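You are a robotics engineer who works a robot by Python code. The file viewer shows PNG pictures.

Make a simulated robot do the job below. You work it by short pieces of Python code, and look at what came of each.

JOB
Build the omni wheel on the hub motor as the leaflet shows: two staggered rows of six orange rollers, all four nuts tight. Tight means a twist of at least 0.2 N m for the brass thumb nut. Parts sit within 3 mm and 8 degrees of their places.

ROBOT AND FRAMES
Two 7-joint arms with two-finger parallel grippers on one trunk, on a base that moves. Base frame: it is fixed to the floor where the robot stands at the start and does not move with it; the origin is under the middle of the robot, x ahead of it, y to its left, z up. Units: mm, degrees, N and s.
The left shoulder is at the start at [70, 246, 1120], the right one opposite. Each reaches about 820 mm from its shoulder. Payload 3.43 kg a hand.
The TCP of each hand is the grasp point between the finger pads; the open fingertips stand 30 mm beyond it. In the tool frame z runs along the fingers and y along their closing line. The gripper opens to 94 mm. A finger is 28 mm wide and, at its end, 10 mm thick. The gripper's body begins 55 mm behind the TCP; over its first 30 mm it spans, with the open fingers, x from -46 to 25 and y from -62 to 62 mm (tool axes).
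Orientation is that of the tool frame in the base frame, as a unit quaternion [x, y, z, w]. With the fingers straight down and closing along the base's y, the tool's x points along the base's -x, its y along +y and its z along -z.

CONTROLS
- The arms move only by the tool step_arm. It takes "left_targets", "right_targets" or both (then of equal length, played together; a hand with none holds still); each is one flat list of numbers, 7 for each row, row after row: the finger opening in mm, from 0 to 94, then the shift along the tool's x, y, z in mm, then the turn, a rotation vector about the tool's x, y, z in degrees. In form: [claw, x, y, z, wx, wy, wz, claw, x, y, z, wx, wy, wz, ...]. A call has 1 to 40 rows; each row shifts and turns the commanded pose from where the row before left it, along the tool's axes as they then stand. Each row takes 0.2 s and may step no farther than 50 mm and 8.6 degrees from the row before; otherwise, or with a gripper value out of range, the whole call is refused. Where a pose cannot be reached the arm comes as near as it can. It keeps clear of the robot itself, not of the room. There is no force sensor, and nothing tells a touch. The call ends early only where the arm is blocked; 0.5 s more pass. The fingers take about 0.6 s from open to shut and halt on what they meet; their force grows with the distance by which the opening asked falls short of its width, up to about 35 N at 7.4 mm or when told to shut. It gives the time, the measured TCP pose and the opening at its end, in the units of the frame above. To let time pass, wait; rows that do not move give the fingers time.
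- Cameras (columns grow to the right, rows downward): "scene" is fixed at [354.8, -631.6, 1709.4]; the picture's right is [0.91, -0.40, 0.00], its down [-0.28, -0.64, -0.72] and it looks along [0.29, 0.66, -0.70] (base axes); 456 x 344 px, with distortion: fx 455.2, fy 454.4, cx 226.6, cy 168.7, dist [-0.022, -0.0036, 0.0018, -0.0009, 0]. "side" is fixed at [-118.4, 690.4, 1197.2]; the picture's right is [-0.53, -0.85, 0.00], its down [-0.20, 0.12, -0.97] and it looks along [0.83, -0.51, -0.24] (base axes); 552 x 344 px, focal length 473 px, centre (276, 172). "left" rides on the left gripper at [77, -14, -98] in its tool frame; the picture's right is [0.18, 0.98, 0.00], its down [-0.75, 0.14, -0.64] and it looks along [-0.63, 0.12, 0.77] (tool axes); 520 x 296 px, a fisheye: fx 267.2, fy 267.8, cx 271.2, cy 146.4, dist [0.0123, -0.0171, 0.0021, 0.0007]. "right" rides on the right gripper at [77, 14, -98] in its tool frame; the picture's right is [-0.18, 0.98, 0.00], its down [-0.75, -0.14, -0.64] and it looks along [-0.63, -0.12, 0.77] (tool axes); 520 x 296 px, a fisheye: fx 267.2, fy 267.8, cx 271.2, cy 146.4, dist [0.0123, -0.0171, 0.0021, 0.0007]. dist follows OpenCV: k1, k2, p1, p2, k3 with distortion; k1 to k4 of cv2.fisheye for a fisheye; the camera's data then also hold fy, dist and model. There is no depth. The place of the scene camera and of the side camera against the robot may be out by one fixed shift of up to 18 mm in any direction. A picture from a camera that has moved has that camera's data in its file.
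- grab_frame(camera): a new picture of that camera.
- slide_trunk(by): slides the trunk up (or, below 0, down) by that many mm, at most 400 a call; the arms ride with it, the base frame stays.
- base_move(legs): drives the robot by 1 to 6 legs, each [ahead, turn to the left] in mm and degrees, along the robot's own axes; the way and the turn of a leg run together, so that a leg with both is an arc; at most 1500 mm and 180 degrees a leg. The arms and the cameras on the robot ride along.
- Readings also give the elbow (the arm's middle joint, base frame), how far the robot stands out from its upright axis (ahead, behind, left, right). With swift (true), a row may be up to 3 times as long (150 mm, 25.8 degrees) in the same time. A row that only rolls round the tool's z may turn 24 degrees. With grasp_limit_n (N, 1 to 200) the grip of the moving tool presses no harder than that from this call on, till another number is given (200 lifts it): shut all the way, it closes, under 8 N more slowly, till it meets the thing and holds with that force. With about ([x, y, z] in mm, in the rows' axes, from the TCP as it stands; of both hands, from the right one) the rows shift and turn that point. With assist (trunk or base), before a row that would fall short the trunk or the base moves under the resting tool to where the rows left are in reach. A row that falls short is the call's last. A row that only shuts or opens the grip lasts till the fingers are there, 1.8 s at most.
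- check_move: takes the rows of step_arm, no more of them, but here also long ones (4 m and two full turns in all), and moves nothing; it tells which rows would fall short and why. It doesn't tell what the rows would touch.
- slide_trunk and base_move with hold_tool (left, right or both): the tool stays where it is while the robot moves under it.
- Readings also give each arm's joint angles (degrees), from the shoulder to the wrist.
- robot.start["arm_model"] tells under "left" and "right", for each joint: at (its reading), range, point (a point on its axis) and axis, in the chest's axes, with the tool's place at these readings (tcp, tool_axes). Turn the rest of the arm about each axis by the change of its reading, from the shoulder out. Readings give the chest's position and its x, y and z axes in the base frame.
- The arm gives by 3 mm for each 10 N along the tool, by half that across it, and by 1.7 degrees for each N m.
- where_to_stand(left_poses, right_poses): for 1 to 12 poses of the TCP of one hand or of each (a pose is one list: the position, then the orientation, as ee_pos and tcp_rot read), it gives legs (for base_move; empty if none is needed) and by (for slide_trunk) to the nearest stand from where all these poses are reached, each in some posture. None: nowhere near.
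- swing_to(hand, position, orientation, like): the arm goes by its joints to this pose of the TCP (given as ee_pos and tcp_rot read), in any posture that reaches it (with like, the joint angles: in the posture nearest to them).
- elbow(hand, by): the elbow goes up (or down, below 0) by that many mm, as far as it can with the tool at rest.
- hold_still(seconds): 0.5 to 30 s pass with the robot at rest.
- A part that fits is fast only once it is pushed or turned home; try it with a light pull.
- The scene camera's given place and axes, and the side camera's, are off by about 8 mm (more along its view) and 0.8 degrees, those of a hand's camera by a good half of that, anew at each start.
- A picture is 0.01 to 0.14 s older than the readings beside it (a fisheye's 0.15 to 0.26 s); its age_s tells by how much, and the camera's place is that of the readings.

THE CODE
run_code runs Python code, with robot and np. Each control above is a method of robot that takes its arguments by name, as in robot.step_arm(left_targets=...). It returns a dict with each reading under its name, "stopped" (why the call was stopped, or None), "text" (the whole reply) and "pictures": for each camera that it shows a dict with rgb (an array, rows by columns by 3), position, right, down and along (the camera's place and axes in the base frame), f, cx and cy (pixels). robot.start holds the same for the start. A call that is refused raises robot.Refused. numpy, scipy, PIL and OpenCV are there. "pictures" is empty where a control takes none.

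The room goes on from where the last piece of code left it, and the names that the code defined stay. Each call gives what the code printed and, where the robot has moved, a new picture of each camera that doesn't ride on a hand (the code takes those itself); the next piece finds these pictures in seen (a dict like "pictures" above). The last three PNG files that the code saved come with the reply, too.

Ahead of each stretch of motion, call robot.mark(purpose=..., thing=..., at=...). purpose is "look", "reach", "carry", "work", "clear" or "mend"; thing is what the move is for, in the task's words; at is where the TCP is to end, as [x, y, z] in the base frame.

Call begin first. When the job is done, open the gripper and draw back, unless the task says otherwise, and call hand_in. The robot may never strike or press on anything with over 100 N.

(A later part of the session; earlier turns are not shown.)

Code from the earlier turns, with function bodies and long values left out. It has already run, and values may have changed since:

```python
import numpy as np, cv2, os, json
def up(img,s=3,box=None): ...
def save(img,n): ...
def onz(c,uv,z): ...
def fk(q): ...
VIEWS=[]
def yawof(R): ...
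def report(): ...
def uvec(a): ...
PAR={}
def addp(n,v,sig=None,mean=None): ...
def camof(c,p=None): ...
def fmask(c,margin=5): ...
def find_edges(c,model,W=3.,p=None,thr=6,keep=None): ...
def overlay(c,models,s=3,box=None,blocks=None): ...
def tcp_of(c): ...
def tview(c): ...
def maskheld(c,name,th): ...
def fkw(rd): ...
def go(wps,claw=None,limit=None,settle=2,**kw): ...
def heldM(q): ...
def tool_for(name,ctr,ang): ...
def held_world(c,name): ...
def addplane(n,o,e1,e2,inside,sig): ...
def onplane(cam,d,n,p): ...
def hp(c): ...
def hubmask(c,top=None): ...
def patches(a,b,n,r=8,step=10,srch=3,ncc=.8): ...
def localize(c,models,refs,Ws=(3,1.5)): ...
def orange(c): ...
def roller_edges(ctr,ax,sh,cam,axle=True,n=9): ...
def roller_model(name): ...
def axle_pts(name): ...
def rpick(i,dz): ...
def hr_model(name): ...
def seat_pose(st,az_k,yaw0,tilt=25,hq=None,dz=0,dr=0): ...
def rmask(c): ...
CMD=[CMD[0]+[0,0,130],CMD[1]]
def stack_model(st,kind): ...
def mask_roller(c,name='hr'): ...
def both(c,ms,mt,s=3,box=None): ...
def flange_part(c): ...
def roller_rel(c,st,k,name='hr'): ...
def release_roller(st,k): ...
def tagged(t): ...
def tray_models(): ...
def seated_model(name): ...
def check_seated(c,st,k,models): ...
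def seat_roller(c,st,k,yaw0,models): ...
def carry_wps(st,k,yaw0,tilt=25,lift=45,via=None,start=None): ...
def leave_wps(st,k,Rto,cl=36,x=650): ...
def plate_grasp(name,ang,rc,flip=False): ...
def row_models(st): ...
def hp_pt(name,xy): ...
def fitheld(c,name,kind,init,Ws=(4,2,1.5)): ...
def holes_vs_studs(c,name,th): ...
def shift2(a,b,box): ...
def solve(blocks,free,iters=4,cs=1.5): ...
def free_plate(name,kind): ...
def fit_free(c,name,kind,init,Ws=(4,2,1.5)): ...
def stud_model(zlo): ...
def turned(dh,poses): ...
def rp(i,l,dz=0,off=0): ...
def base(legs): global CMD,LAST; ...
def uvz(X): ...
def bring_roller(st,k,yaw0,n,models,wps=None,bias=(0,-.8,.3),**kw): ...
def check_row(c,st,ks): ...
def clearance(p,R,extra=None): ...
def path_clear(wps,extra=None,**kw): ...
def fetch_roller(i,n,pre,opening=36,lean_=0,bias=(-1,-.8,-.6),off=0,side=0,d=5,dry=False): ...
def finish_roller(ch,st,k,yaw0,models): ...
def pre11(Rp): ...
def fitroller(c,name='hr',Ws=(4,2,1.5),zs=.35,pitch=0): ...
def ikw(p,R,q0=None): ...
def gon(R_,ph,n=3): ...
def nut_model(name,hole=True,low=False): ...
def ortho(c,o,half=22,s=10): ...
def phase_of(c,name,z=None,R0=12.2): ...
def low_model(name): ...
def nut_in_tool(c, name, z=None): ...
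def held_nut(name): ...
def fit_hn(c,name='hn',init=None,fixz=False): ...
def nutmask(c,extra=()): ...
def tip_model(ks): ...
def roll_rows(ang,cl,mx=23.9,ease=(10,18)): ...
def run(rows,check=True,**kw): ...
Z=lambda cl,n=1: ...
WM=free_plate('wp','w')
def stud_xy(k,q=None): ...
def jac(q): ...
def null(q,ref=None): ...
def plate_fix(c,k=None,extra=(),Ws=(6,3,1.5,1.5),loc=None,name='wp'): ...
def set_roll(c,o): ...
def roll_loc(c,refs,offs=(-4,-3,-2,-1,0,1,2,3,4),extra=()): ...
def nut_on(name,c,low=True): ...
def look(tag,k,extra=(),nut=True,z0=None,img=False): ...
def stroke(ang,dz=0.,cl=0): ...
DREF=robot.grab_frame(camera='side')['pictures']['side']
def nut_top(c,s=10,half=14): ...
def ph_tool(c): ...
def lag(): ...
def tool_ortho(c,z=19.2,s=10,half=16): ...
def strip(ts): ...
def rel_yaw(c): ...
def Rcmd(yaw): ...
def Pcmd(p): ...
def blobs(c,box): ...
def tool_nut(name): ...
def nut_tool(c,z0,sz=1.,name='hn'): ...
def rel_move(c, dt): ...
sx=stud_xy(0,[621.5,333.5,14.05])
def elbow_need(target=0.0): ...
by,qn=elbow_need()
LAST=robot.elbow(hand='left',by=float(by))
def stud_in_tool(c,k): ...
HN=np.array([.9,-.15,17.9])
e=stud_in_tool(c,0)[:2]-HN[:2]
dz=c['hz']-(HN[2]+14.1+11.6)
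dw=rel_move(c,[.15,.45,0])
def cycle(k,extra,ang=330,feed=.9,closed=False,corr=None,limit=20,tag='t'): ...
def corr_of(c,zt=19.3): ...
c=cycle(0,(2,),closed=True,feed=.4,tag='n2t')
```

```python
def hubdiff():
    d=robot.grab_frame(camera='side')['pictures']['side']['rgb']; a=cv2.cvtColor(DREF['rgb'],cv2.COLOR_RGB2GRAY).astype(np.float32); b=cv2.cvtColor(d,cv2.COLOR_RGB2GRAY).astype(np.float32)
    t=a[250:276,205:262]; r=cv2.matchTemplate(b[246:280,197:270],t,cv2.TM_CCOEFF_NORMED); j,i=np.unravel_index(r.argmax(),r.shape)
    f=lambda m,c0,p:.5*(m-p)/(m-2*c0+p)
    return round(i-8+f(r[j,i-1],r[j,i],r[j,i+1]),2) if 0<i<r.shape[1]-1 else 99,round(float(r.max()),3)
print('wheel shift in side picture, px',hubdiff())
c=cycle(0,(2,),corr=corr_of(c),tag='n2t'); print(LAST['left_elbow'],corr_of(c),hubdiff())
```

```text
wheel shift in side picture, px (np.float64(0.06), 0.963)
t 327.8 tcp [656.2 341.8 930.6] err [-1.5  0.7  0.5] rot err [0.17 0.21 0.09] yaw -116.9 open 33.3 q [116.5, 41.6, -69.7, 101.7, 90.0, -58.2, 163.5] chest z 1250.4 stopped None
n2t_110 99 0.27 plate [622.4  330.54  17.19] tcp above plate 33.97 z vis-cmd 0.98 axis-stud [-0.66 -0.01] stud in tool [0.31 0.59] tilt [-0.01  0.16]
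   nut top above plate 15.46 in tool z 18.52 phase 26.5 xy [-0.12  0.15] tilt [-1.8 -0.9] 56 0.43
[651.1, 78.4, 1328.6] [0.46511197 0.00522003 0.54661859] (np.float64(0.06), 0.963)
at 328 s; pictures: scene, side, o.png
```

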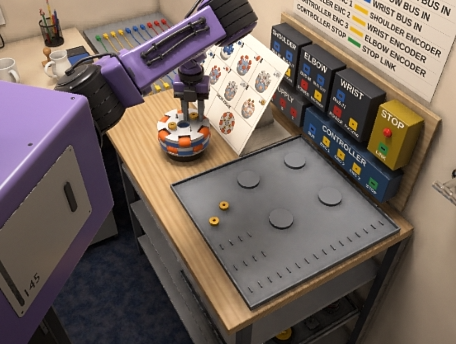

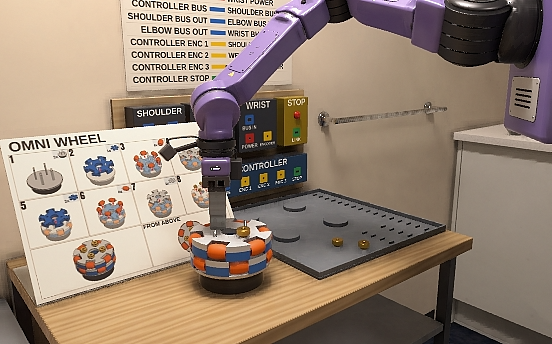

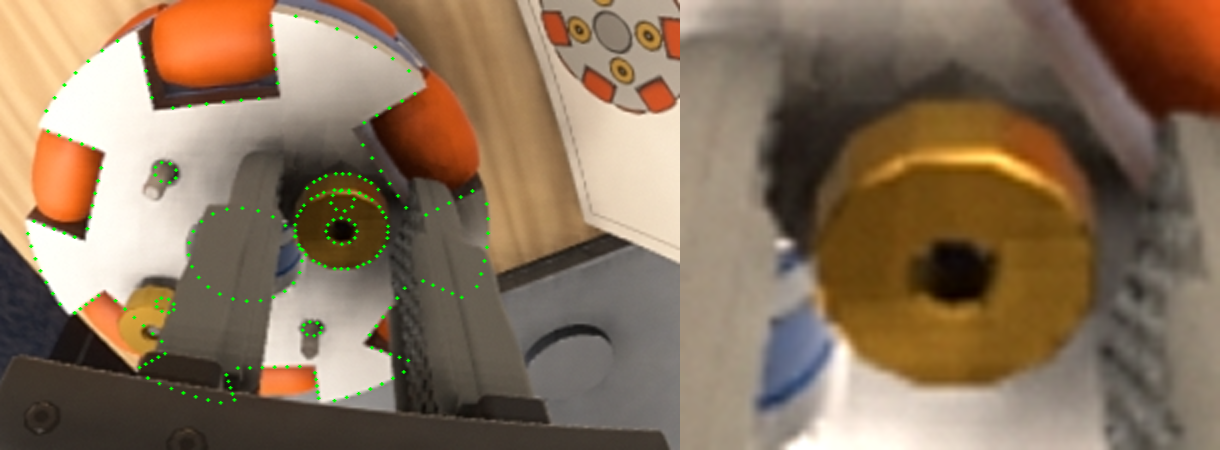

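```python
c=cycle(0,(2,),corr=corr_of(c),tag='n2t'); print(LAST['left_elbow'],corr_of(c),hubdiff(),ph_tool(c))
```

```text
t 335.8 tcp [657.2 341.1 931.2] err [-1.  -0.1  1.5] rot err [0.13 0.06 0.09] yaw -116.9 open 32.3 q [117.1, 41.1, -70.2, 102.1, 89.8, -58.3, 163.6] chest z 1247.2 stopped None
n2t_111 102 0.31 plate [622.29 330.71  16.91] tcp above plate 34.1 z vis-cmd 1.47 axis-stud [-0.43 -0.9 ] stud in tool [ 1.   -0.02] tilt [0.09 0.13]
   nut top above plate 14.45 in tool z 19.66 phase 0.2 xy [-0.08  0.19] tilt [-2.5 -0.3] 57 0.43
[649.6, 74.5, 1330.0] [ 0.30289748  0.62884212 -0.25115849] (np.float64(0.09), 0.953) 13.9
at 336 s; pictures: scene, side, o.png
```

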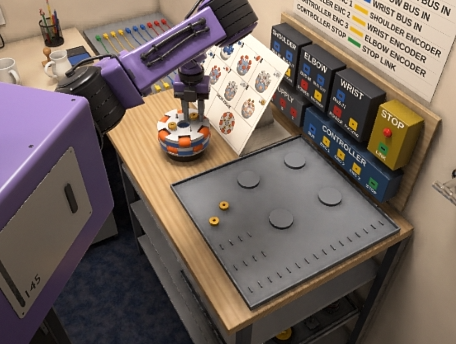

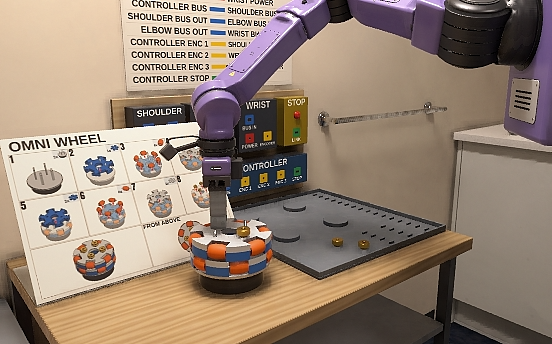

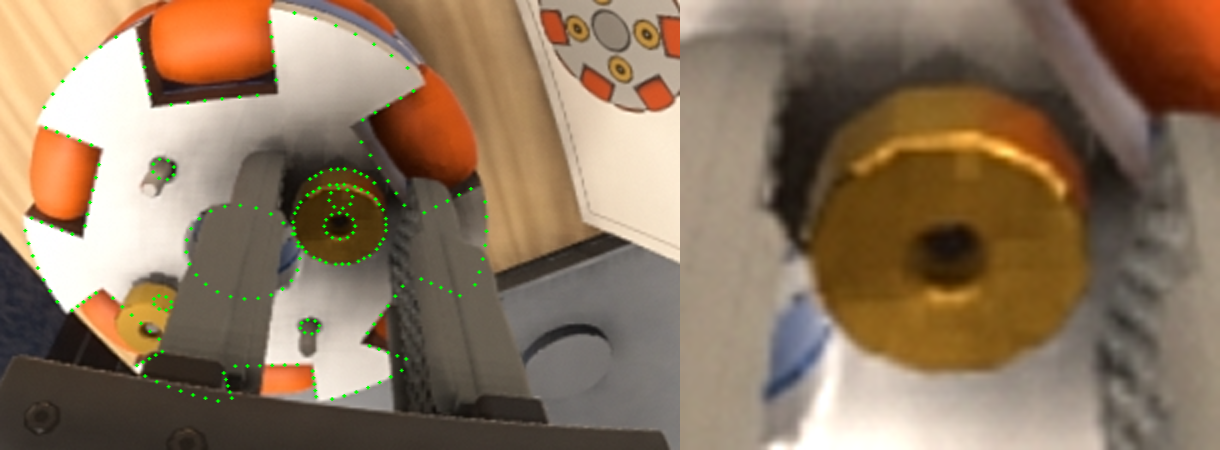

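```python
def tlook(tag,k,extra):
    c=look(tag,k,extra=extra,img=False); print('   in tool',ph_tool(c),'lag',lag(),'vis lag',round((rel_yaw(c)-yawof(c['cmd'][1])+14.0+180)%360-180,2),'open',LAST['left_opening'],'hub',hubdiff()); return c
def easy(a,cl=0,dz=0.):
    tail=[8,4]; mid=roll_rows(a-20,cl,ease=(15,)); return [[cl,0,0,dz,0,0,8]]+mid+[[cl,0,0,0,0,0,x] for x in tail]
cr=corr_of(c); cr[2]=0
run([[33,*CMD[1].inv().apply(cr),0,0,0],[0,0,0,0,0,0,0]]+easy(195,dz=.3)+Z(0,2),grasp_limit_n=200)
tags=[]; c=tlook('n2T',0,(2,)); tags.append(c['tag'])
if lag()<.5:
    run(easy(135)+Z(0,2)); c=tlook('n2T',0,(2,)); tags.append(c['tag'])
strip(tags)
```

```text
t 339.3 tcp [657.5 342.3 930.2] err [-1.   0.5  0.8] rot err [-0.14  0.56 -0.35] yaw 47.6 open 23.6 q [116.2, 41.7, -69.6, 101.1, 89.8, -58.7, -31.3] chest z 1250.1 stopped None
n2T_112 75 0.39 plate [620.77 331.84  15.69] tcp above plate 32.89 z vis-cmd 0.56 axis-stud [0.49 0.05] stud in tool [0.37 0.33] tilt [-0.14 -0.16]
   nut top above plate 14.56 in tool z 18.33 phase 16.2 xy [ 0.13 -0.16] tilt [-3.1 -1.8] 39 0.26
   in tool 14.3 lag -0.35 vis lag -2.09 open 23.6 hub (np.float64(0.06), 0.959)
t 341.5 tcp [656.2 342.6 928.9] err [-2.3  0.8 -0.5] rot err [-0.05  0.35 -0.08] yaw -87.1 open 23.6 q [115.8, 41.8, -69.2, 101.0, 90.0, -58.4, -166.4] chest z 1252.1 stopped None
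n2T_113 51 0.67 plate [620.35 332.29  14.12] tcp above plate 33.88 z vis-cmd 1.54 axis-stud [0.9  1.01] stud in tool [-0.96 -0.94] tilt [-0.16 -0.12]
   nut top above plate 14.12 in tool z 19.76 phase 4.3 xy [0.68 0.13] tilt [ 2.7 -0.6] 42 0.59
   in tool -14.3 lag -0.08 vis lag -0.46 open 23.6 hub (np.float64(0.05), 0.963)
at 342 s; pictures: scene, side, o.png
```

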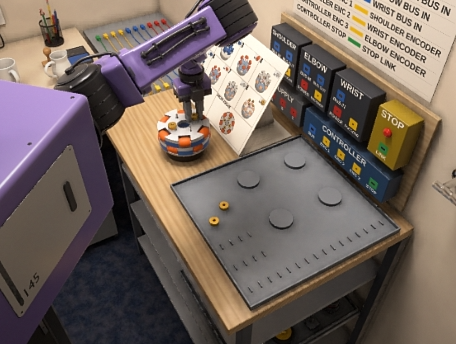

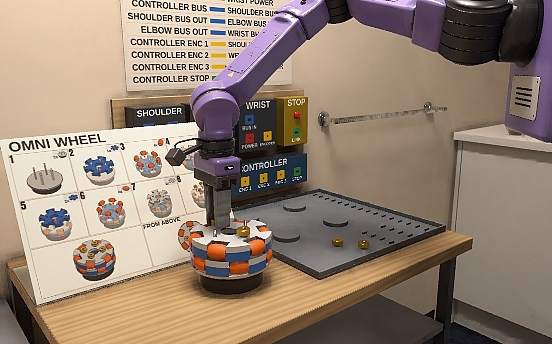

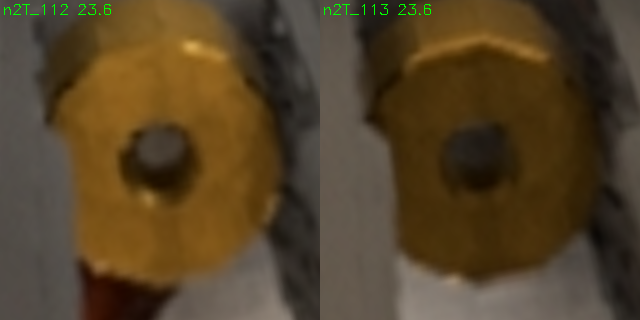

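```python
WP0=np.array([621.5,333.4,14.0,897.1,0,0])
def look(tag,k,extra=(),nut=True,z0=None,img=False,c=None):
    c=c or tagged(tag); nm='v_'+c['tag']; PAR[nm][:]=0; nutmask(c,[stud_xy(j,WP0) for j in extra]); c['top']=72; res=[]
    for da in (0,-3,3):
        w=WP0.copy(); s0=stud_xy(k,w); w[2]+=da; w[:2]+=s0-stud_xy(k,w); addp('wp',w,[3,3,6,.001,.001,.001]); PAR[nm][:]=0
        for W in (5,3,1.5,1.5):
            B=find_edges(c,WM,W); s=solve([B],['wp',nm],3)
        res.append((s[1]/s[0],s,PAR['wp'].copy(),PAR[nm].copy()))
    _,s,PAR['wp'],PAR[nm]=min(res,key=lambda r:r[0])
    c['wp']=PAR['wp'].copy(); p,R=tcp_of(c); sx=stud_xy(k); c['off']=(p+R.apply([0,0,p[2]-914]))[:2]-sx; c['hz']=p[2]-897.1
    print(c['tag'],s[0],round(s[1],2),'plate',c['wp'][:3].round(2),'tcp above plate',round(c['hz'],2),'z vis-cmd',round(p[2]-c['cmd'][0][2],2),'axis-stud',c['off'].round(2),'stud in tool',R.inv().apply(np.r_[sx,914]-p)[:2].round(2),'tilt',np.degrees(R.apply([0,0,1])[:2]).round(2))
    if nut:
        c['mask']=fmask(c,1); res=[]; u=36*uvec(90*k)
        for ph in (0,10,20):
            addp('no',[u[0],u[1],c['hz']-19.3 if z0 is None else z0,ph,0,0],[.3,.3,3,30,3,3]); c.pop('_near',None)
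            for W in (3,1.5,1.5):
                B=find_edges(c,nut_on('no',c),W); s=solve([B],['no'],3)
            res.append((s[1]/np.sqrt(s[0]),s,PAR['no'].copy()))
        r=min(res,key=lambda r:r[0]); PAR['no']=r[2]; c['no']=r[2]; c.pop('_near',None)
        print('   nut top above plate',r[2][2].round(2),'in tool z',round(c['hz']-r[2][2],2),'phase',round(r[2][3]%30,1),'xy',(r[2][:2]-u[:2]).round(2),'tilt',r[2][4:].round(1),r[1][0],round(r[1][1],2))
    if img: save(np.hstack([overlay(c,[WM,nut_on('no',c)] if nut else [WM],2,(100,0,440,225)),up(np.clip(c['rgb']*1.6,0,255).astype(np.uint8),6,(225,70,315,145))]),'o.png')
    return c
for v in VIEWS[-2:]: look('',0,(2,),c=v); print(ph_tool(v))
run([[33,0,0,0,0,0,0]]+stroke(-315,0,33)+Z(33,1))
c=look('n2t',0,extra=(2,)); print(ph_tool(c))
cr=corr_of(c)
run([[33,*CMD[1].inv().apply(cr),0,0,0],[0,0,0,0,0,0,0]]+easy(105)+Z(0,2),grasp_limit_n=200)
c=tlook('n2T',0,(2,)); tags.append(c['tag']); strip(tags)
```

```text
n2T_112 84 0.27 plate [620.97 333.    13.47] tcp above plate 33.27 z vis-cmd 0.93 axis-stud [0.02 0.71] stud in tool [ 0.54 -0.47] tilt [-0.05 -0.04]
   nut top above plate 15.47 in tool z 17.8 phase 18.2 xy [-0.22  0.32] tilt [-2.6 -0.2] 40 0.23
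14.0
n2T_113 92 0.33 plate [621.35 334.3   12.8 ] tcp above plate 33.15 z vis-cmd 0.82 axis-stud [-0.07  0.17] stud in tool [-0.17  0.06] tilt [-0.02  0.01]
   nut top above plate 14.7 in tool z 18.45 phase 5.4 xy [-0.07  0.3 ] tilt [ 3.6 -0. ] 41 0.29
-14.5
t 345.6 tcp [657.6 342.7 930. ] err [-0.9  0.9  0.6] rot err [-0.05  0.35  0.16] yaw -131.8 open 32.5 q [116.3, 41.7, -69.5, 101.1, 89.6, -58.4, 149.1] chest z 1251.1 stopped None
n2t_114 99 0.25 plate [622.44 331.4   16.17] tcp above plate 33.76 z vis-cmd 1.43 axis-stud [0.41 1.04] stud in tool [-1.05  0.39] tilt [-0.08 -0.01]
   nut top above plate 14.82 in tool z 18.94 phase 7.2 xy [-0.07  0.51] tilt [ 0.8 -2.1] 56 0.38
5.3
t 348.3 tcp [657.4 341.9 929.4] err [-0.8  0.8 -0.3] rot err [0.05 0.3  0.13] yaw 123.1 open 23.4 q [116.9, 41.7, -69.7, 101.5, 89.5, -58.1, 43.7] chest z 1249.1 stopped None
n2T_115 93 0.23 plate [622.22 332.84  13.11] tcp above plate 33.0 z vis-cmd 0.41 axis-stud [-0.32  0.81] stud in tool [0.86 0.17] tilt [0.07 0.06]
   nut top above plate 15.38 in tool z 17.62 phase 19.7 xy [0.28 0.37] tilt [-1.5  0.4] 43 0.42
   in tool -0.3 lag 0.13 vis lag 0.93 open 23.4 hub (np.float64(0.03), 0.964)
at 348 s; pictures: scene, side, o.png
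```

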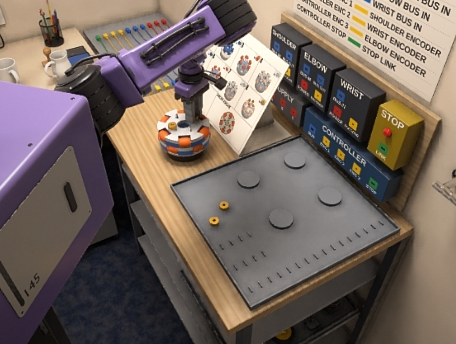

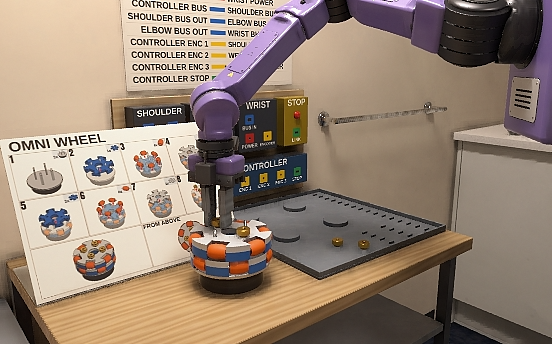

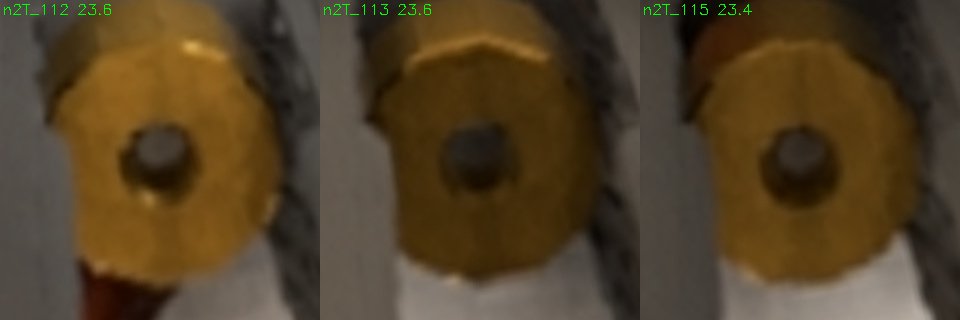

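```python
for a in (75,45,45,45):
    run(easy(a)+Z(0,2)); c=tlook('n2T',0,(2,)); tags.append(c['tag'])
    if lag()>.55 or abs(hubdiff()[0])>1: break
strip(tags[-4:])
```

```text
t 350.3 tcp [657.5 341.9 929.3] err [-0.7  0.8 -0.4] rot err [-0.    0.25  0.31] yaw 48.3 open 23.4 q [116.1, 41.7, -69.3, 101.4, 90.1, -58.1, -31.2] chest z 1252.4 stopped None
n2T_116 90 0.31 plate [622.23 332.96  13.44] tcp above plate 32.77 z vis-cmd 0.18 axis-stud [-0.05  0.93] stud in tool [ 0.66 -0.65] tilt [0.14 0.07]
   nut top above plate 15.22 in tool z 17.55 phase 6.0 xy [-0.27  0.59] tilt [-3.7 -2.2] 41 0.33
   in tool 1.3 lag 0.31 vis lag 0.75 open 23.4 hub (np.float64(0.03), 0.967)
t 352.5 tcp [657.3 341.8 929.2] err [-0.9  0.7 -0.5] rot err [-0.05  0.24  0.21] yaw 3.2 open 23.4 q [116.7, 41.7, -69.7, 101.5, 89.7, -58.1, -76.2] chest z 1249.2 stopped None
n2T_117 92 0.32 plate [620.28 332.99  13.58] tcp above plate 32.66 z vis-cmd 0.07 axis-stud [-0.    0.79] stud in tool [ 0.04 -0.79] tilt [0.09 0.01]
   nut top above plate 15.0 in tool z 17.66 phase 8.3 xy [-0.05  0.7 ] tilt [-0.9  0.8] 42 0.23
   in tool -11.3 lag 0.21 vis lag 0.56 open 23.4 hub (np.float64(0.03), 0.966)
t 354.0 tcp [657.1 342.6 932.2] err [-1.1  1.5  2.5] rot err [-0.09  0.24  0.53] yaw -41.5 open 23.4 q [117.2, 41.4, -70.2, 101.6, 89.4, -58.5, -120.5] chest z 1247.6 stopped None
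n2T_118 91 0.36 plate [620.33 333.97  12.73] tcp above plate 33.56 z vis-cmd 0.97 axis-stud [0.86 0.02] stud in tool [ 0.63 -0.58] tilt [ 0.12 -0.02]
   nut top above plate 15.1 in tool z 18.46 phase 13.5 xy [0.12 0.63] tilt [1.3 2.9] 43 0.29
   in tool 7.8 lag 0.53 vis lag 1.7 open 23.4 hub (np.float64(0.03), 0.967)
t 355.5 tcp [656.  341.4 931. ] err [-2.2  0.3  1.3] rot err [-0.21  0.35  0.08] yaw -86.9 open 23.3 q [116.5, 41.3, -69.9, 101.6, 89.8, -58.7, -166.0] chest z 1248.5 stopped None
n2T_119 91 0.26 plate [621.84 333.82  12.55] tcp above plate 34.62 z vis-cmd 2.03 axis-stud [-0.14  0.25] stud in tool [-0.25  0.13] tilt [0.14 0.02]
   nut top above plate 14.46 in tool z 20.15 phase 13.1 xy [-0.08  0.27] tilt [ 3.9 -0.2] 43 0.45
   in tool -7.4 lag 0.08 vis lag 1.45 open 23.3 hub (np.float64(0.02), 0.965)
at 356 s; pictures: scene, side, o.png
```

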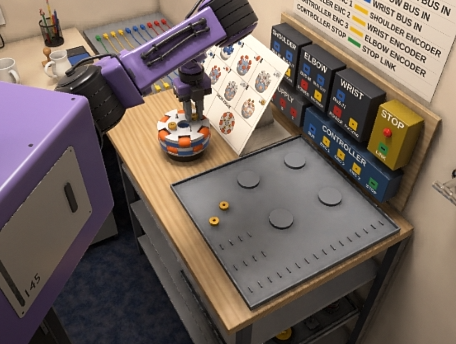

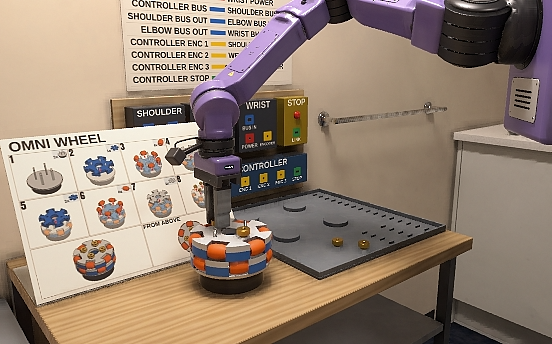

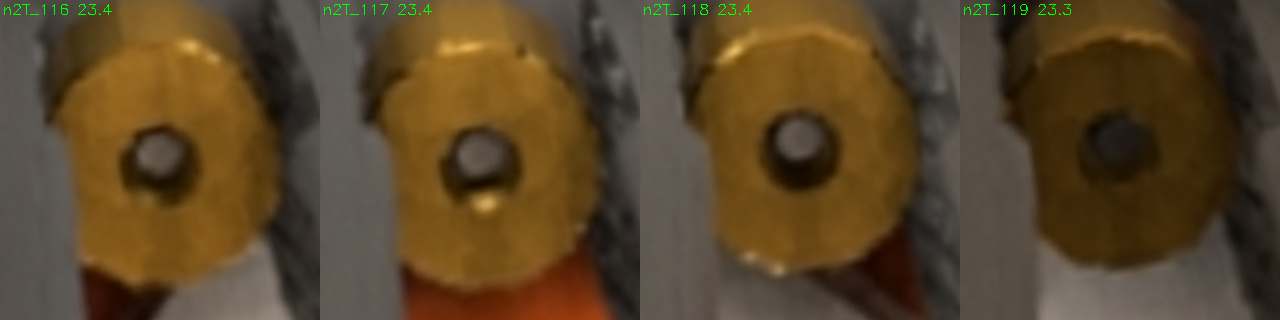

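```python
robot.mark(purpose='clear',thing='second brass thumb nut',at=[656.3,342.,965.])
run([[34,0,0,0,0,0,0]],check=False)
s=dict(robot.grab_frame(camera='scene')['pictures']['scene'],tag='s')
for uv,a in blobs(s,(180,170,270,235)): print(uv.round(1),a,onz(camof(s),[uv],818.5).round(1))
N3=np.array([636.8,67.3]); yawp=82.
wps=[(CMD[0]+[0,0,32],Rcmd(-80),34),([655,235,958],Rcmd(-5),38),(Pcmd([N3[0],N3[1]+15,895]),Rcmd(yawp-5),38),(Pcmd([*N3,862]),Rcmd(yawp),38)]
print(path_clear(wps,blend=14,w=8.3))
robot.mark(purpose='reach',thing='third brass thumb nut',at=[float(N3[0]),float(N3[1]),839.5])
go(wps,blend=14,vend=6,settle=2,w=8.3)
c=tagged('n3pre'); cn3=c; save(up(c['rgb'],2),'o.png'); q=nut_tool(c,LAST['left_ee_pos'][2]-819.7,1.5)
```

```text
t 356.8 tcp [656.4 341.4 930.8] err [-1.8  0.3  1.1] rot err [-0.21  0.35  0.08] yaw -86.9 open 34.3 q [116.5, 41.4, -69.9, 101.5, 89.8, -58.7, -165.9] chest z 1248.6 stopped None
[223.5 206.1] 46 [[636.7  63.4 818.5]]
[214.  221.5] 50 [[595.5  25.3 818.5]]
(array([100.4, 216.2]), 'every row is in reach')
t 362.3 tcp [636.4  67.7 859.6] err [-2.2  0.9 -0.6] rot err [0.26 0.17 0.14] yaw 82.1 open 37.5 q [119.2, 16.0, -33.2, 127.5, 115.1, -25.9, -12.6] chest z 1249.8 stopped None
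nut in tool [-0.16 -2.57 40.75 30.57 -0.29 -0.36] +- [0.26 0.07 0.49 1.73] 55 0.2
at 362 s; pictures: scene, side, o.png
```

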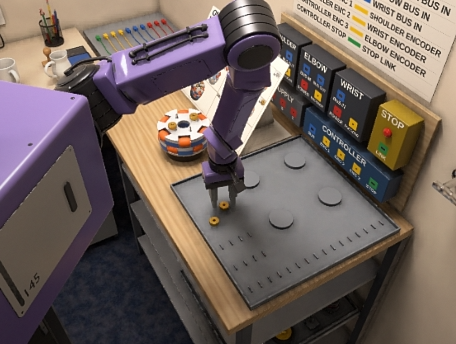

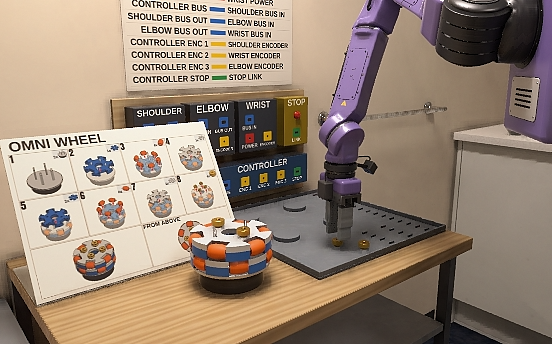

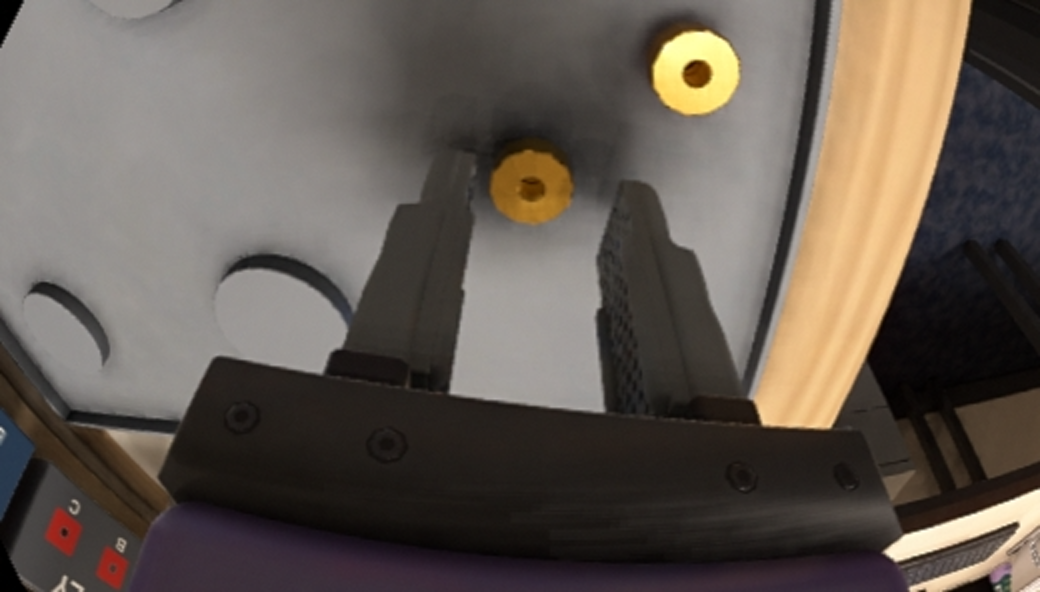

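```python
c=cn3; c['mask']=fmask(c,1); PAR['N3'][:2]=[638,67.5]; PAR['N4'][:2]=[596,30]
for W in (6,3,1.5):
    B=[find_edges(c,nut_model(nm),W) for nm in('N3','N4')]; s=solve(B,['N3','N4'],3)
print(s,PAR['N3'],PAR['N4'])
dw=rel_move(cn3,[.15,-2.2,21.4])
go([(CMD[0]+dw*[1,1,.5],CMD[1],36),(CMD[0]+dw,CMD[1],34)],v=10,acc=6,vend=2,blend=3)
c=tagged('n3at'); q=nut_tool(c,19.6,2.)
```

```text
(95, np.float64(0.5626620418841024)) [639.10423327  66.26254085  18.48546817] [597.41323585  27.90902093  24.21650846]
t 363.6 tcp [640.2  67.3 839.1] err [-0.6  0.9  0.3] rot err [0.26 0.17 0.14] yaw 82.1 open 34.0 q [114.8, 17.2, -30.9, 124.2, 118.6, -26.1, -14.6] chest z 1249.8 stopped None
nut in tool [-0.83 -0.08 18.72  1.29  0.39  0.99] +- [0.26 0.07 0.41 1.76] 56 0.33
at 364 s; pictures: scene, side
```

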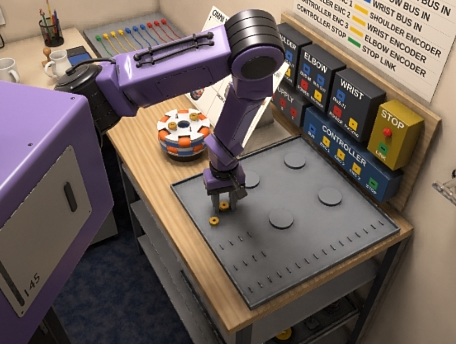

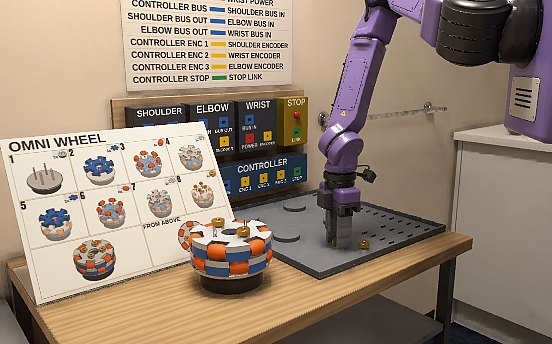

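```python
run([[0,0,0,0,0,0,0]],check=False,grasp_limit_n=20)
c=tagged('n3grip'); q1=nut_tool(c,19.,2.)
assert 22.5<LAST['left_opening']<24.5
k=1; sx=stud_xy(1,WP0); y0=252.
wps=[(CMD[0]+[0,0,38],Rcmd(88)),([635,225,965],Rcmd(170)),(Pcmd([*sx,962]),Rcmd(y0-5)),(Pcmd([*sx,946]),Rcmd(y0))]
print(path_clear(wps,blend=20,w=8.3))
robot.mark(purpose='carry',thing='third brass thumb nut',at=[float(sx[0]),float(sx[1]),935.])
go(wps,blend=20,vend=5,settle=2,w=8.3)
c=look('n3hov',1,extra=(0,2),nut=False,img=True); q2=nut_tool(c,19.,2.); print(null(np.array(LAST['left_joint angles']))[6],LAST['left_elbow'],elbow_need())
```

```text
t 364.6 tcp [639.9  67.5 839. ] err [-0.9  1.1  0.2] rot err [0.26 0.17 0.3 ] yaw 82.3 open 23.8 q [114.8, 17.2, -30.9, 124.2, 118.7, -26.1, -14.7] chest z 1249.8 stopped None
nut in tool [-0.59 -0.07 18.22 -0.99 -0.03  1.27] +- [0.34 0.1  0.55 2.58] 39 0.35
(array([133. , 210.9]), 'every row is in reach')
t 369.9 tcp [612.8 368.8 945.6] err [-1.8  1.   1.4] rot err [ 0.34  0.21 -0.23] yaw -108.2 open 23.8 q [128.3, 46.3, -78.3, 104.3, 83.1, -54.1, 165.5] chest z 1249.6 stopped None
n3hov_123 81 0.28 plate [622.04 333.63  13.59] tcp above plate 48.27 z vis-cmd 1.17 axis-stud [-0.08  0.71] stud in tool [-0.65  0.29] tilt [0.19 0.32]
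nut in tool [-0.92  0.04 18.59 32.13 -0.03  2.32] +- [0.36 0.1  0.59 2.7 ] 37 0.5
0.0665068570836426 [628.4, 113.0, 1359.9] (np.float64(-17.35605973969362), array([121.08377281,  45.17406887, -76.49612312, 104.30255087,  90.09975151, -59.2415448 , 165.11149789]))
at 370 s; pictures: scene, side, o.png
```

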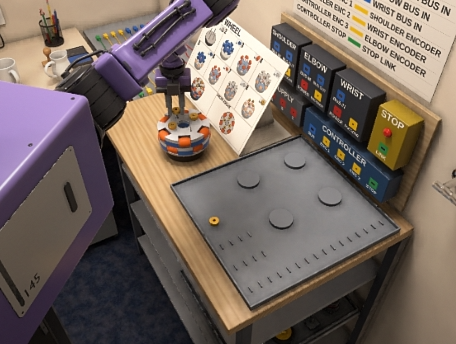

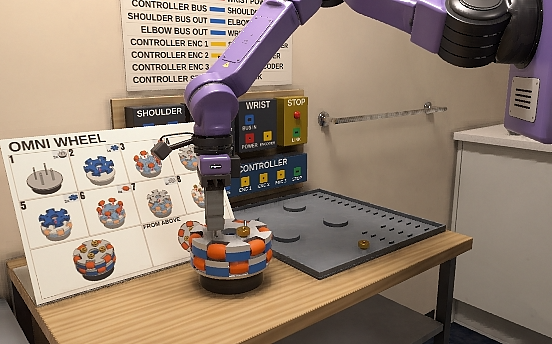

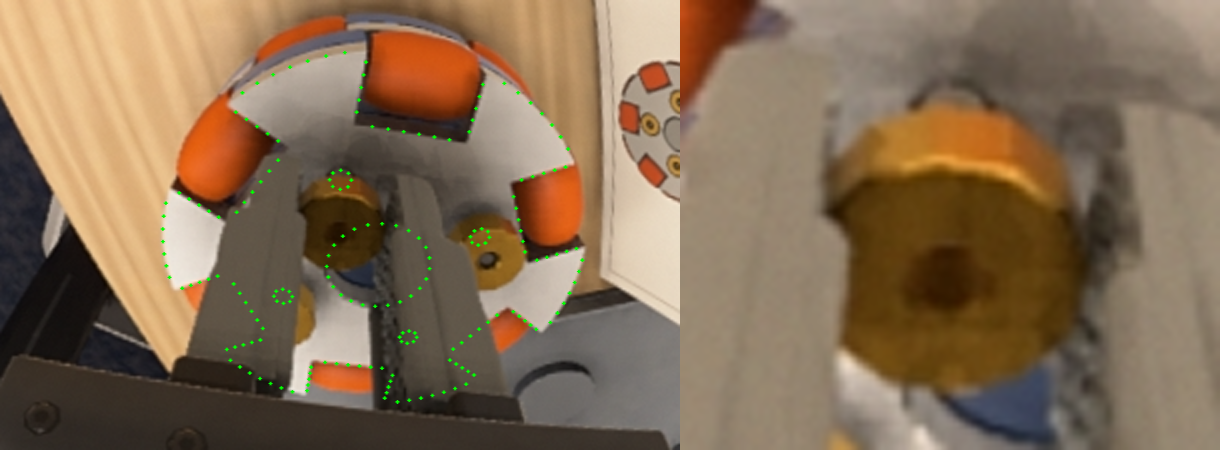

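```python
def put_on(k,extra,HN,tag):
    global LAST
    by,_=elbow_need()
    if abs(by)>6: LAST=robot.elbow(hand='left',by=float(by)); report()
    c=look(tag,k,extra=extra,nut=False)
    e=stud_in_tool(c,k)[:2]-HN[:2]; dw=rel_move(c,[*(e*.8),0]); dz=c['hz']-(HN[2]+14.1+11.6); print('off',e,'gap',dz)
    if np.linalg.norm(e)>.8:
        go([(CMD[0]+[dw[0],dw[1],-(dz-2.2)],CMD[1])],v=2.5,acc=2.5)
        c=look(tag,k,extra=extra,nut=False)
        e=stud_in_tool(c,k)[:2]-HN[:2]; dw=rel_move(c,[*(e*.8),0]); dz=c['hz']-(HN[2]+14.1+11.6); print('off',e,'gap',dz)
    go([(CMD[0]+[dw[0],dw[1],-dz*.6],CMD[1]),(CMD[0]+[dw[0],dw[1],-dz-3.7],CMD[1])],v=2.5,acc=2.5,blend=.5)
    c=look(tag,k,extra=extra,nut=False); print(stud_in_tool(c,k)[:2]-HN[:2],'nut top',c['hz']-HN[2])
    if c['hz']-HN[2]<24.2:
        go([(CMD[0]+[0,0,-(c['hz']-HN[2]-19.35)-1.2],CMD[1])],v=2.5,acc=2.5)
        c=look(tag,k,extra=extra,img=True,z0=19.4)
    return c
HN=np.array([-.4,0,17.8])
c=put_on(1,(0,2),HN,'n3in')
```

```text
t 370.7 tcp [613.1 368.9 945.4] err [-1.5  1.1  1.2] rot err [ 0.34  0.21 -0.39] yaw -108.4 open 23.8 q [122.4, 45.4, -76.9, 104.3, 88.8, -58.3, 165.1] chest z 1249.4 stopped None
n3in_124 81 0.23 plate [622.52 333.94  13.58] tcp above plate 48.2 z vis-cmd 1.1 axis-stud [-0.32  0.62] stud in tool [-0.48  0.5 ] tilt [0.2  0.33]
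off [-0.12313353  0.490319  ] gap 4.704442854190461
t 372.0 tcp [613.7 368.5 936. ] err [-1.2  0.9  0.2] rot err [ 0.34  0.21 -0.39] yaw -108.4 open 23.8 q [121.0, 46.1, -75.4, 103.8, 89.9, -57.9, 164.5] chest z 1248.7 stopped None
n3in_125 75 0.25 plate [621.45 332.06  13.7 ] tcp above plate 39.89 z vis-cmd 1.2 axis-stud [0.12 0.26] stud in tool [-0.28 -0.03] tilt [0.13 0.32]
[ 0.08379245 -0.03596794] nut top 22.090559142618144
t 372.9 tcp [612.6 368.8 934.7] err [-2.3  1.2  2.8] rot err [ 0.41  0.11 -0.39] yaw -108.4 open 23.8 q [120.8, 46.6, -74.9, 103.3, 89.8, -57.5, 164.4] chest z 1248.8 stopped None
n3in_126 76 0.19 plate [621.67 334.    13.68] tcp above plate 37.05 z vis-cmd 2.29 axis-stud [-0.08  0.85] stud in tool [-0.78  0.34] tilt [0.18 0.44]
   nut top above plate 18.76 in tool z 18.29 phase 29.1 xy [-0.04  0.35] tilt [3.4 0.4] 38 0.31
at 373 s; pictures: scene, side, o.png
```

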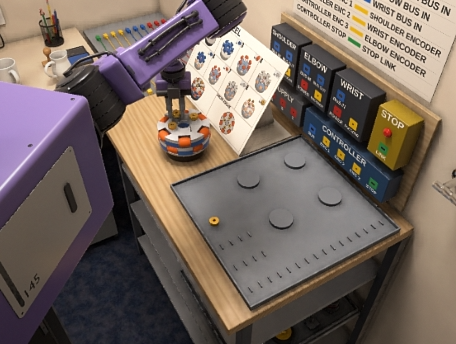

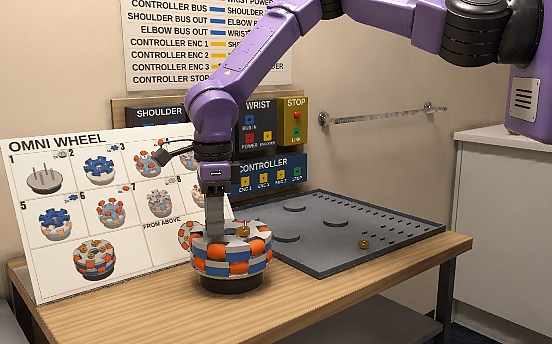

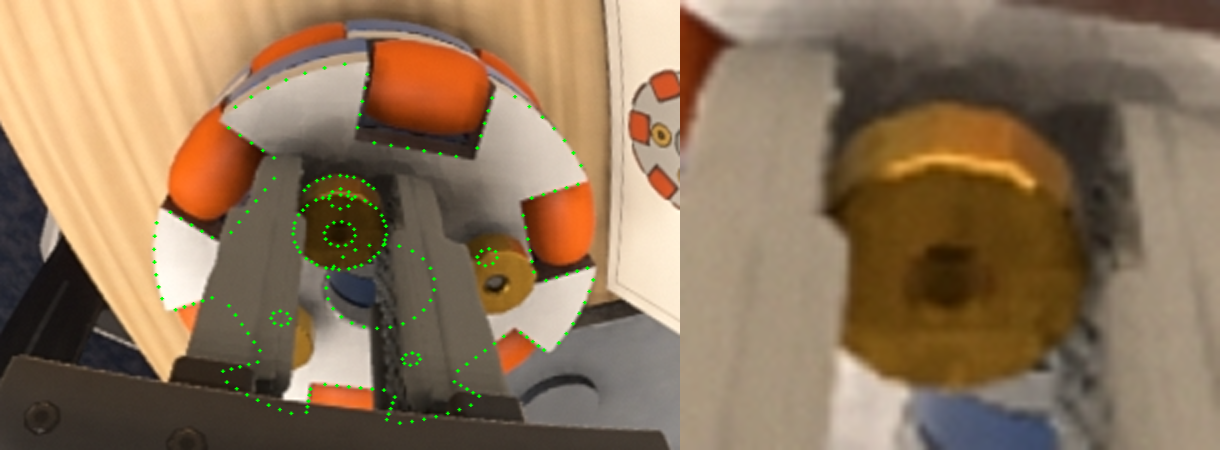

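```python
robot.mark(purpose='work',thing='third brass thumb nut',at=[float(sx[0]),float(sx[1]),930.5])
def run_down(k,extra,tag,h0):
    c=None; hs=[h0]
    for i in range(4):
        c=cycle(k,extra,closed=(i==0),feed=.4 if i==0 else .9,corr=None if i==0 else corr_of(c),tag=tag)
        hs.append(c['no'][2]); print(i,LAST['left_elbow'],corr_of(c).round(2),hubdiff(),ph_tool(c))
        if abs(hubdiff()[0])>1 or np.linalg.norm(c['off'])>2 or hs[-1]>hs[0]-.7*(i+1)+.5 or c['hz']<31.8: print('check'); break
    return c
c=run_down(1,(0,2),'n3t',18.9)
```

```text
t 380.3 tcp [615.4 368.1 932.4] err [0.5 0.5 0.9] rot err [0.08 0.16 0.34] yaw -107.7 open 32.4 q [121.2, 46.9, -74.7, 103.0, 89.2, -57.2, 165.2] chest z 1249.2 stopped None
n3t_127 72 0.31 plate [621.57 334.27  14.38] tcp above plate 35.15 z vis-cmd 0.79 axis-stud [0.77 0.49] stud in tool [-0.7  -0.59] tilt [0.14 0.09]
   nut top above plate 16.89 in tool z 18.26 phase 2.9 xy [-0.07  0.32] tilt [-1.1  0.7] 55 0.31
0 [639.9, 110.3, 1334.9] [-0.54 -0.34  0.73] (np.float64(0.02), 0.964) 5.2
t 388.5 tcp [613.2 369.3 932.2] err [-1.2  2.   0.9] rot err [-0.17  0.12  0.02] yaw -108.0 open 33.1 q [121.0, 47.0, -74.8, 103.2, 89.6, -57.7, 164.9] chest z 1248.6 stopped None
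n3t_128 73 0.26 plate [623.96 332.48  16.7 ] tcp above plate 35.04 z vis-cmd 0.85 axis-stud [-0.47  0.17] stud in tool [-0.02  0.5 ] tilt [ 0.15 -0.14]
   nut top above plate 17.03 in tool z 18.01 phase 6.8 xy [-0.21  0.58] tilt [ 3.5 -1.7] 52 0.29
1 [639.8, 109.0, 1333.6] [ 0.33 -0.12  0.91] (np.float64(0.02), 0.964) 11.5
t 396.6 tcp [614.  366.6 931.8] err [-0.7 -0.6  0.5] rot err [0.08 0.16 0.02] yaw -108.0 open 32.4 q [121.3, 46.8, -74.7, 103.3, 89.3, -57.1, 164.7] chest z 1248.6 stopped None
n3t_129 73 0.36 plate [622.03 333.57  13.78] tcp above plate 34.72 z vis-cmd 0.53 axis-stud [ 0.3  -0.67] stud in tool [ 0.54 -0.5 ] tilt [0.14 0.1 ]
   nut top above plate 16.14 in tool z 18.59 phase 13.8 xy [-0.15  0.47] tilt [ 3.5 -1.4] 52 0.26
2 [638.8, 105.9, 1336.1] [-0.21  0.47  0.5 ] (np.float64(0.01), 0.968) -14.5
t 404.7 tcp [613.5 369.7 931.5] err [-1.   2.1  0.6] rot err [0.13 0.48 0.18] yaw -107.8 open 32.8 q [121.3, 46.8, -74.9, 103.2, 89.0, -57.3, 165.1] chest z 1247.6 stopped None
n3t_130 73 0.21 plate [624.   333.18  16.4 ] tcp above plate 34.2 z vis-cmd 0.41 axis-stud [-0.32  0.27] stud in tool [-0.16  0.39] tilt [-0.05  0.05]
   nut top above plate 14.92 in tool z 19.28 phase 15.7 xy [-0.31  0.36] tilt [ 3.6 -0.8] 51 0.33
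3 [639.2, 108.4, 1336.5] [ 0.22 -0.19  0.01] (np.float64(0.01), 0.968) -9.9
at 405 s; pictures: scene, side, o.png
```

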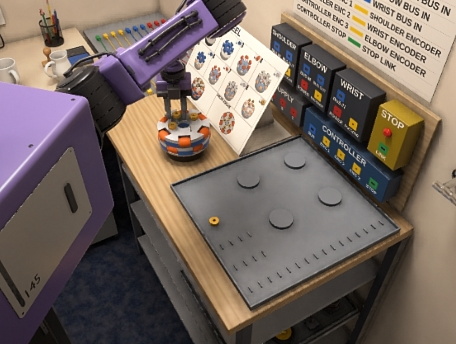

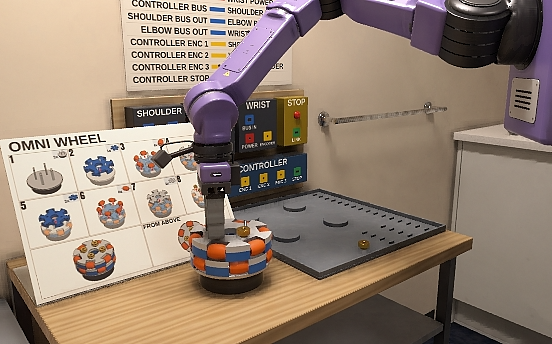

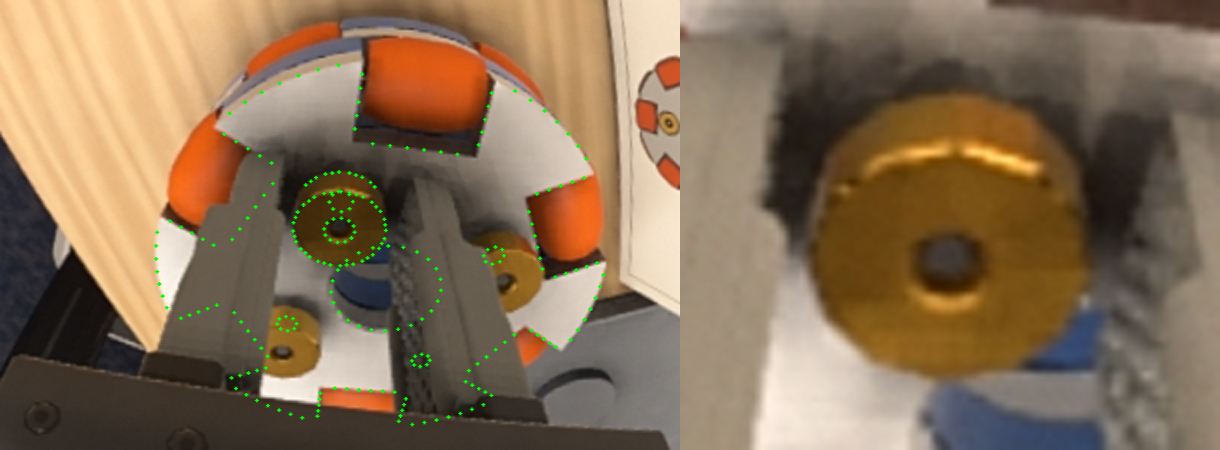

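```python
def tighten(k,extra,tag,c,steps=(165,45,45,45)):
    ph=(ph_tool(c)-(c['wp'][2]-13.9)+15)%30-15; pre=(-ph+4)%30-4
    if pre>18: pre=0
    print('pre',pre)
    run(([[33,0,0,0,0,0,pre]] if abs(pre)>3 else [])+[[0,0,0,0,0,0,0]]+easy(steps[0])+Z(0,2),grasp_limit_n=200)
    out=[tlook(tag,k,extra)]
    for a in steps[1:]:
        if LAST['left_joint angles'][6]-a<-169 or abs(hubdiff()[0])>1: break
        if len(out)>1 and lag()>.5 : break
        run(easy(a)+Z(0,2)); out.append(tlook(tag,k,extra))
    strip([v['tag'] for v in out[-4:]]); return out
out=tighten(1,(0,2),'n3T',c)
```

```text
pre 12.398150092367587
t 407.7 tcp [612.9 367.  931.1] err [-1.6 -0.6  0.2] rot err [-0.    0.1  -0.29] yaw 74.3 open 23.6 q [121.4, 47.3, -74.7, 103.0, 89.1, -57.0, -12.9] chest z 1250.7 stopped None
n3T_131 64 0.35 plate [621.25 332.02  12.87] tcp above plate 34.05 z vis-cmd 0.27 axis-stud [-0.22  0.9 ] stud in tool [ 0.81 -0.45] tilt [ 0.07 -0.04]
   nut top above plate 15.56 in tool z 18.49 phase 24.7 xy [-0.21  0.37] tilt [-3.  -2.3] 44 0.22
   in tool -6.8 lag -0.29 vis lag 0.89 open 23.6 hub (np.float64(0.0), 0.969)
t 409.2 tcp [613.2 367.2 931. ] err [-1.3 -0.4  0.1] rot err [-0.19  0.43  0.19] yaw 29.8 open 23.5 q [121.4, 46.9, -75.0, 103.1, 88.9, -57.4, -57.1] chest z 1247.0 stopped None
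n3T_132 80 0.29 plate [620.94 332.24  12.97] tcp above plate 34.11 z vis-cmd 0.32 axis-stud [0.2 1. ] stud in tool [ 0.67 -0.77] tilt [-0.04  0.03]
   nut top above plate 15.82 in tool z 18.29 phase 13.2 xy [-0.26  0.49] tilt [-1.5  3.6] 41 0.19
   in tool -3.5 lag 0.19 vis lag 1.12 open 23.5 hub (np.float64(-0.0), 0.965)
t 410.8 tcp [614.1 368.3 932. ] err [-0.4  0.7  1.1] rot err [-0.05  0.35  0.34] yaw -15.1 open 23.0 q [121.9, 47.4, -74.8, 102.9, 88.3, -56.6, -102.0] chest z 1250.4 stopped None
n3T_133 92 0.25 plate [620.77 333.21  13.38] tcp above plate 34.0 z vis-cmd 0.21 axis-stud [0.67 0.47] stud in tool [ 0.52 -0.63] tilt [0.01 0.06]
   nut top above plate 14.81 in tool z 19.19 phase 25.6 xy [0.08 0.63] tilt [-0.5  3.2] 41 0.25
   in tool -6.0 lag 0.34 vis lag 0.94 open 23.0 hub (np.float64(-0.01), 0.963)
t 412.3 tcp [614.2 368.4 930.9] err [-0.3  0.8  0. ] rot err [-0.17  0.15  0.4 ] yaw -60.0 open 23.0 q [121.9, 47.4, -75.0, 103.1, 88.9, -56.9, -147.5] chest z 1250.1 stopped None
n3T_134 80 0.3 plate [621.54 333.37  12.82] tcp above plate 34.01 z vis-cmd 0.22 axis-stud [0.09 0.39] stud in tool [-0.29 -0.27] tilt [ 0.19 -0.07]
   nut top above plate 14.55 in tool z 19.46 phase 20.2 xy [0.17 0.51] tilt [1.1 4. ] 40 0.29
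   in tool 3.1 lag 0.4 vis lag 1.52 open 23.0 hub (np.float64(-0.01), 0.962)
at 412 s; pictures: scene, side, o.png
```

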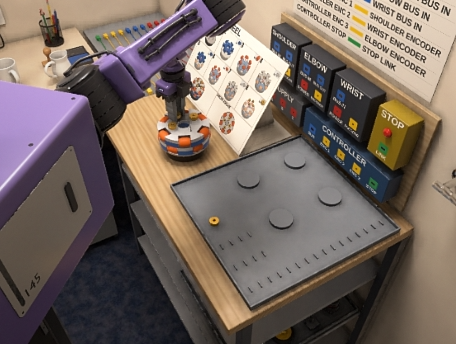

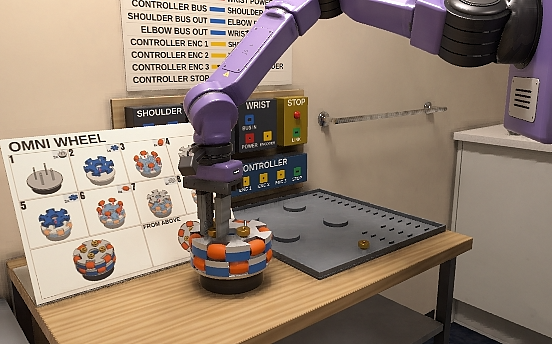

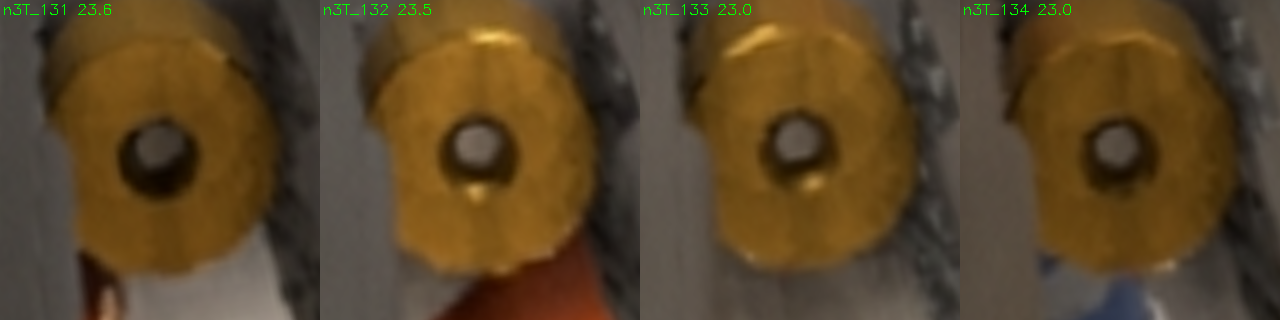

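```python
run([[0,0,0,0,0,0,x] for x in (5,7,5,2)]+Z(0,3)); out.append(tlook('n3T',1,(0,2))); strip([v['tag'] for v in out[-4:]])
```

```text
t 413.8 tcp [614.1 368.8 930.8] err [-0.4  1.2 -0.1] rot err [0.05 0.12 0.27] yaw -79.1 open 23.0 q [121.7, 47.1, -75.1, 103.3, 89.3, -57.2, -166.6] chest z 1248.0 stopped None
n3T_135 80 0.28 plate [621.93 333.23  13.38] tcp above plate 34.08 z vis-cmd 0.29 axis-stud [-0.16  0.67] stud in tool [-0.69  0.03] tilt [0.33 0.09]
   nut top above plate 14.65 in tool z 19.43 phase 5.3 xy [-0.03  0.35] tilt [3.2 0.3] 37 0.37
   in tool 7.8 lag 0.27 vis lag 0.92 open 23.0 hub (np.float64(-0.02), 0.959)
at 414 s; pictures: scene, side, o.png
```

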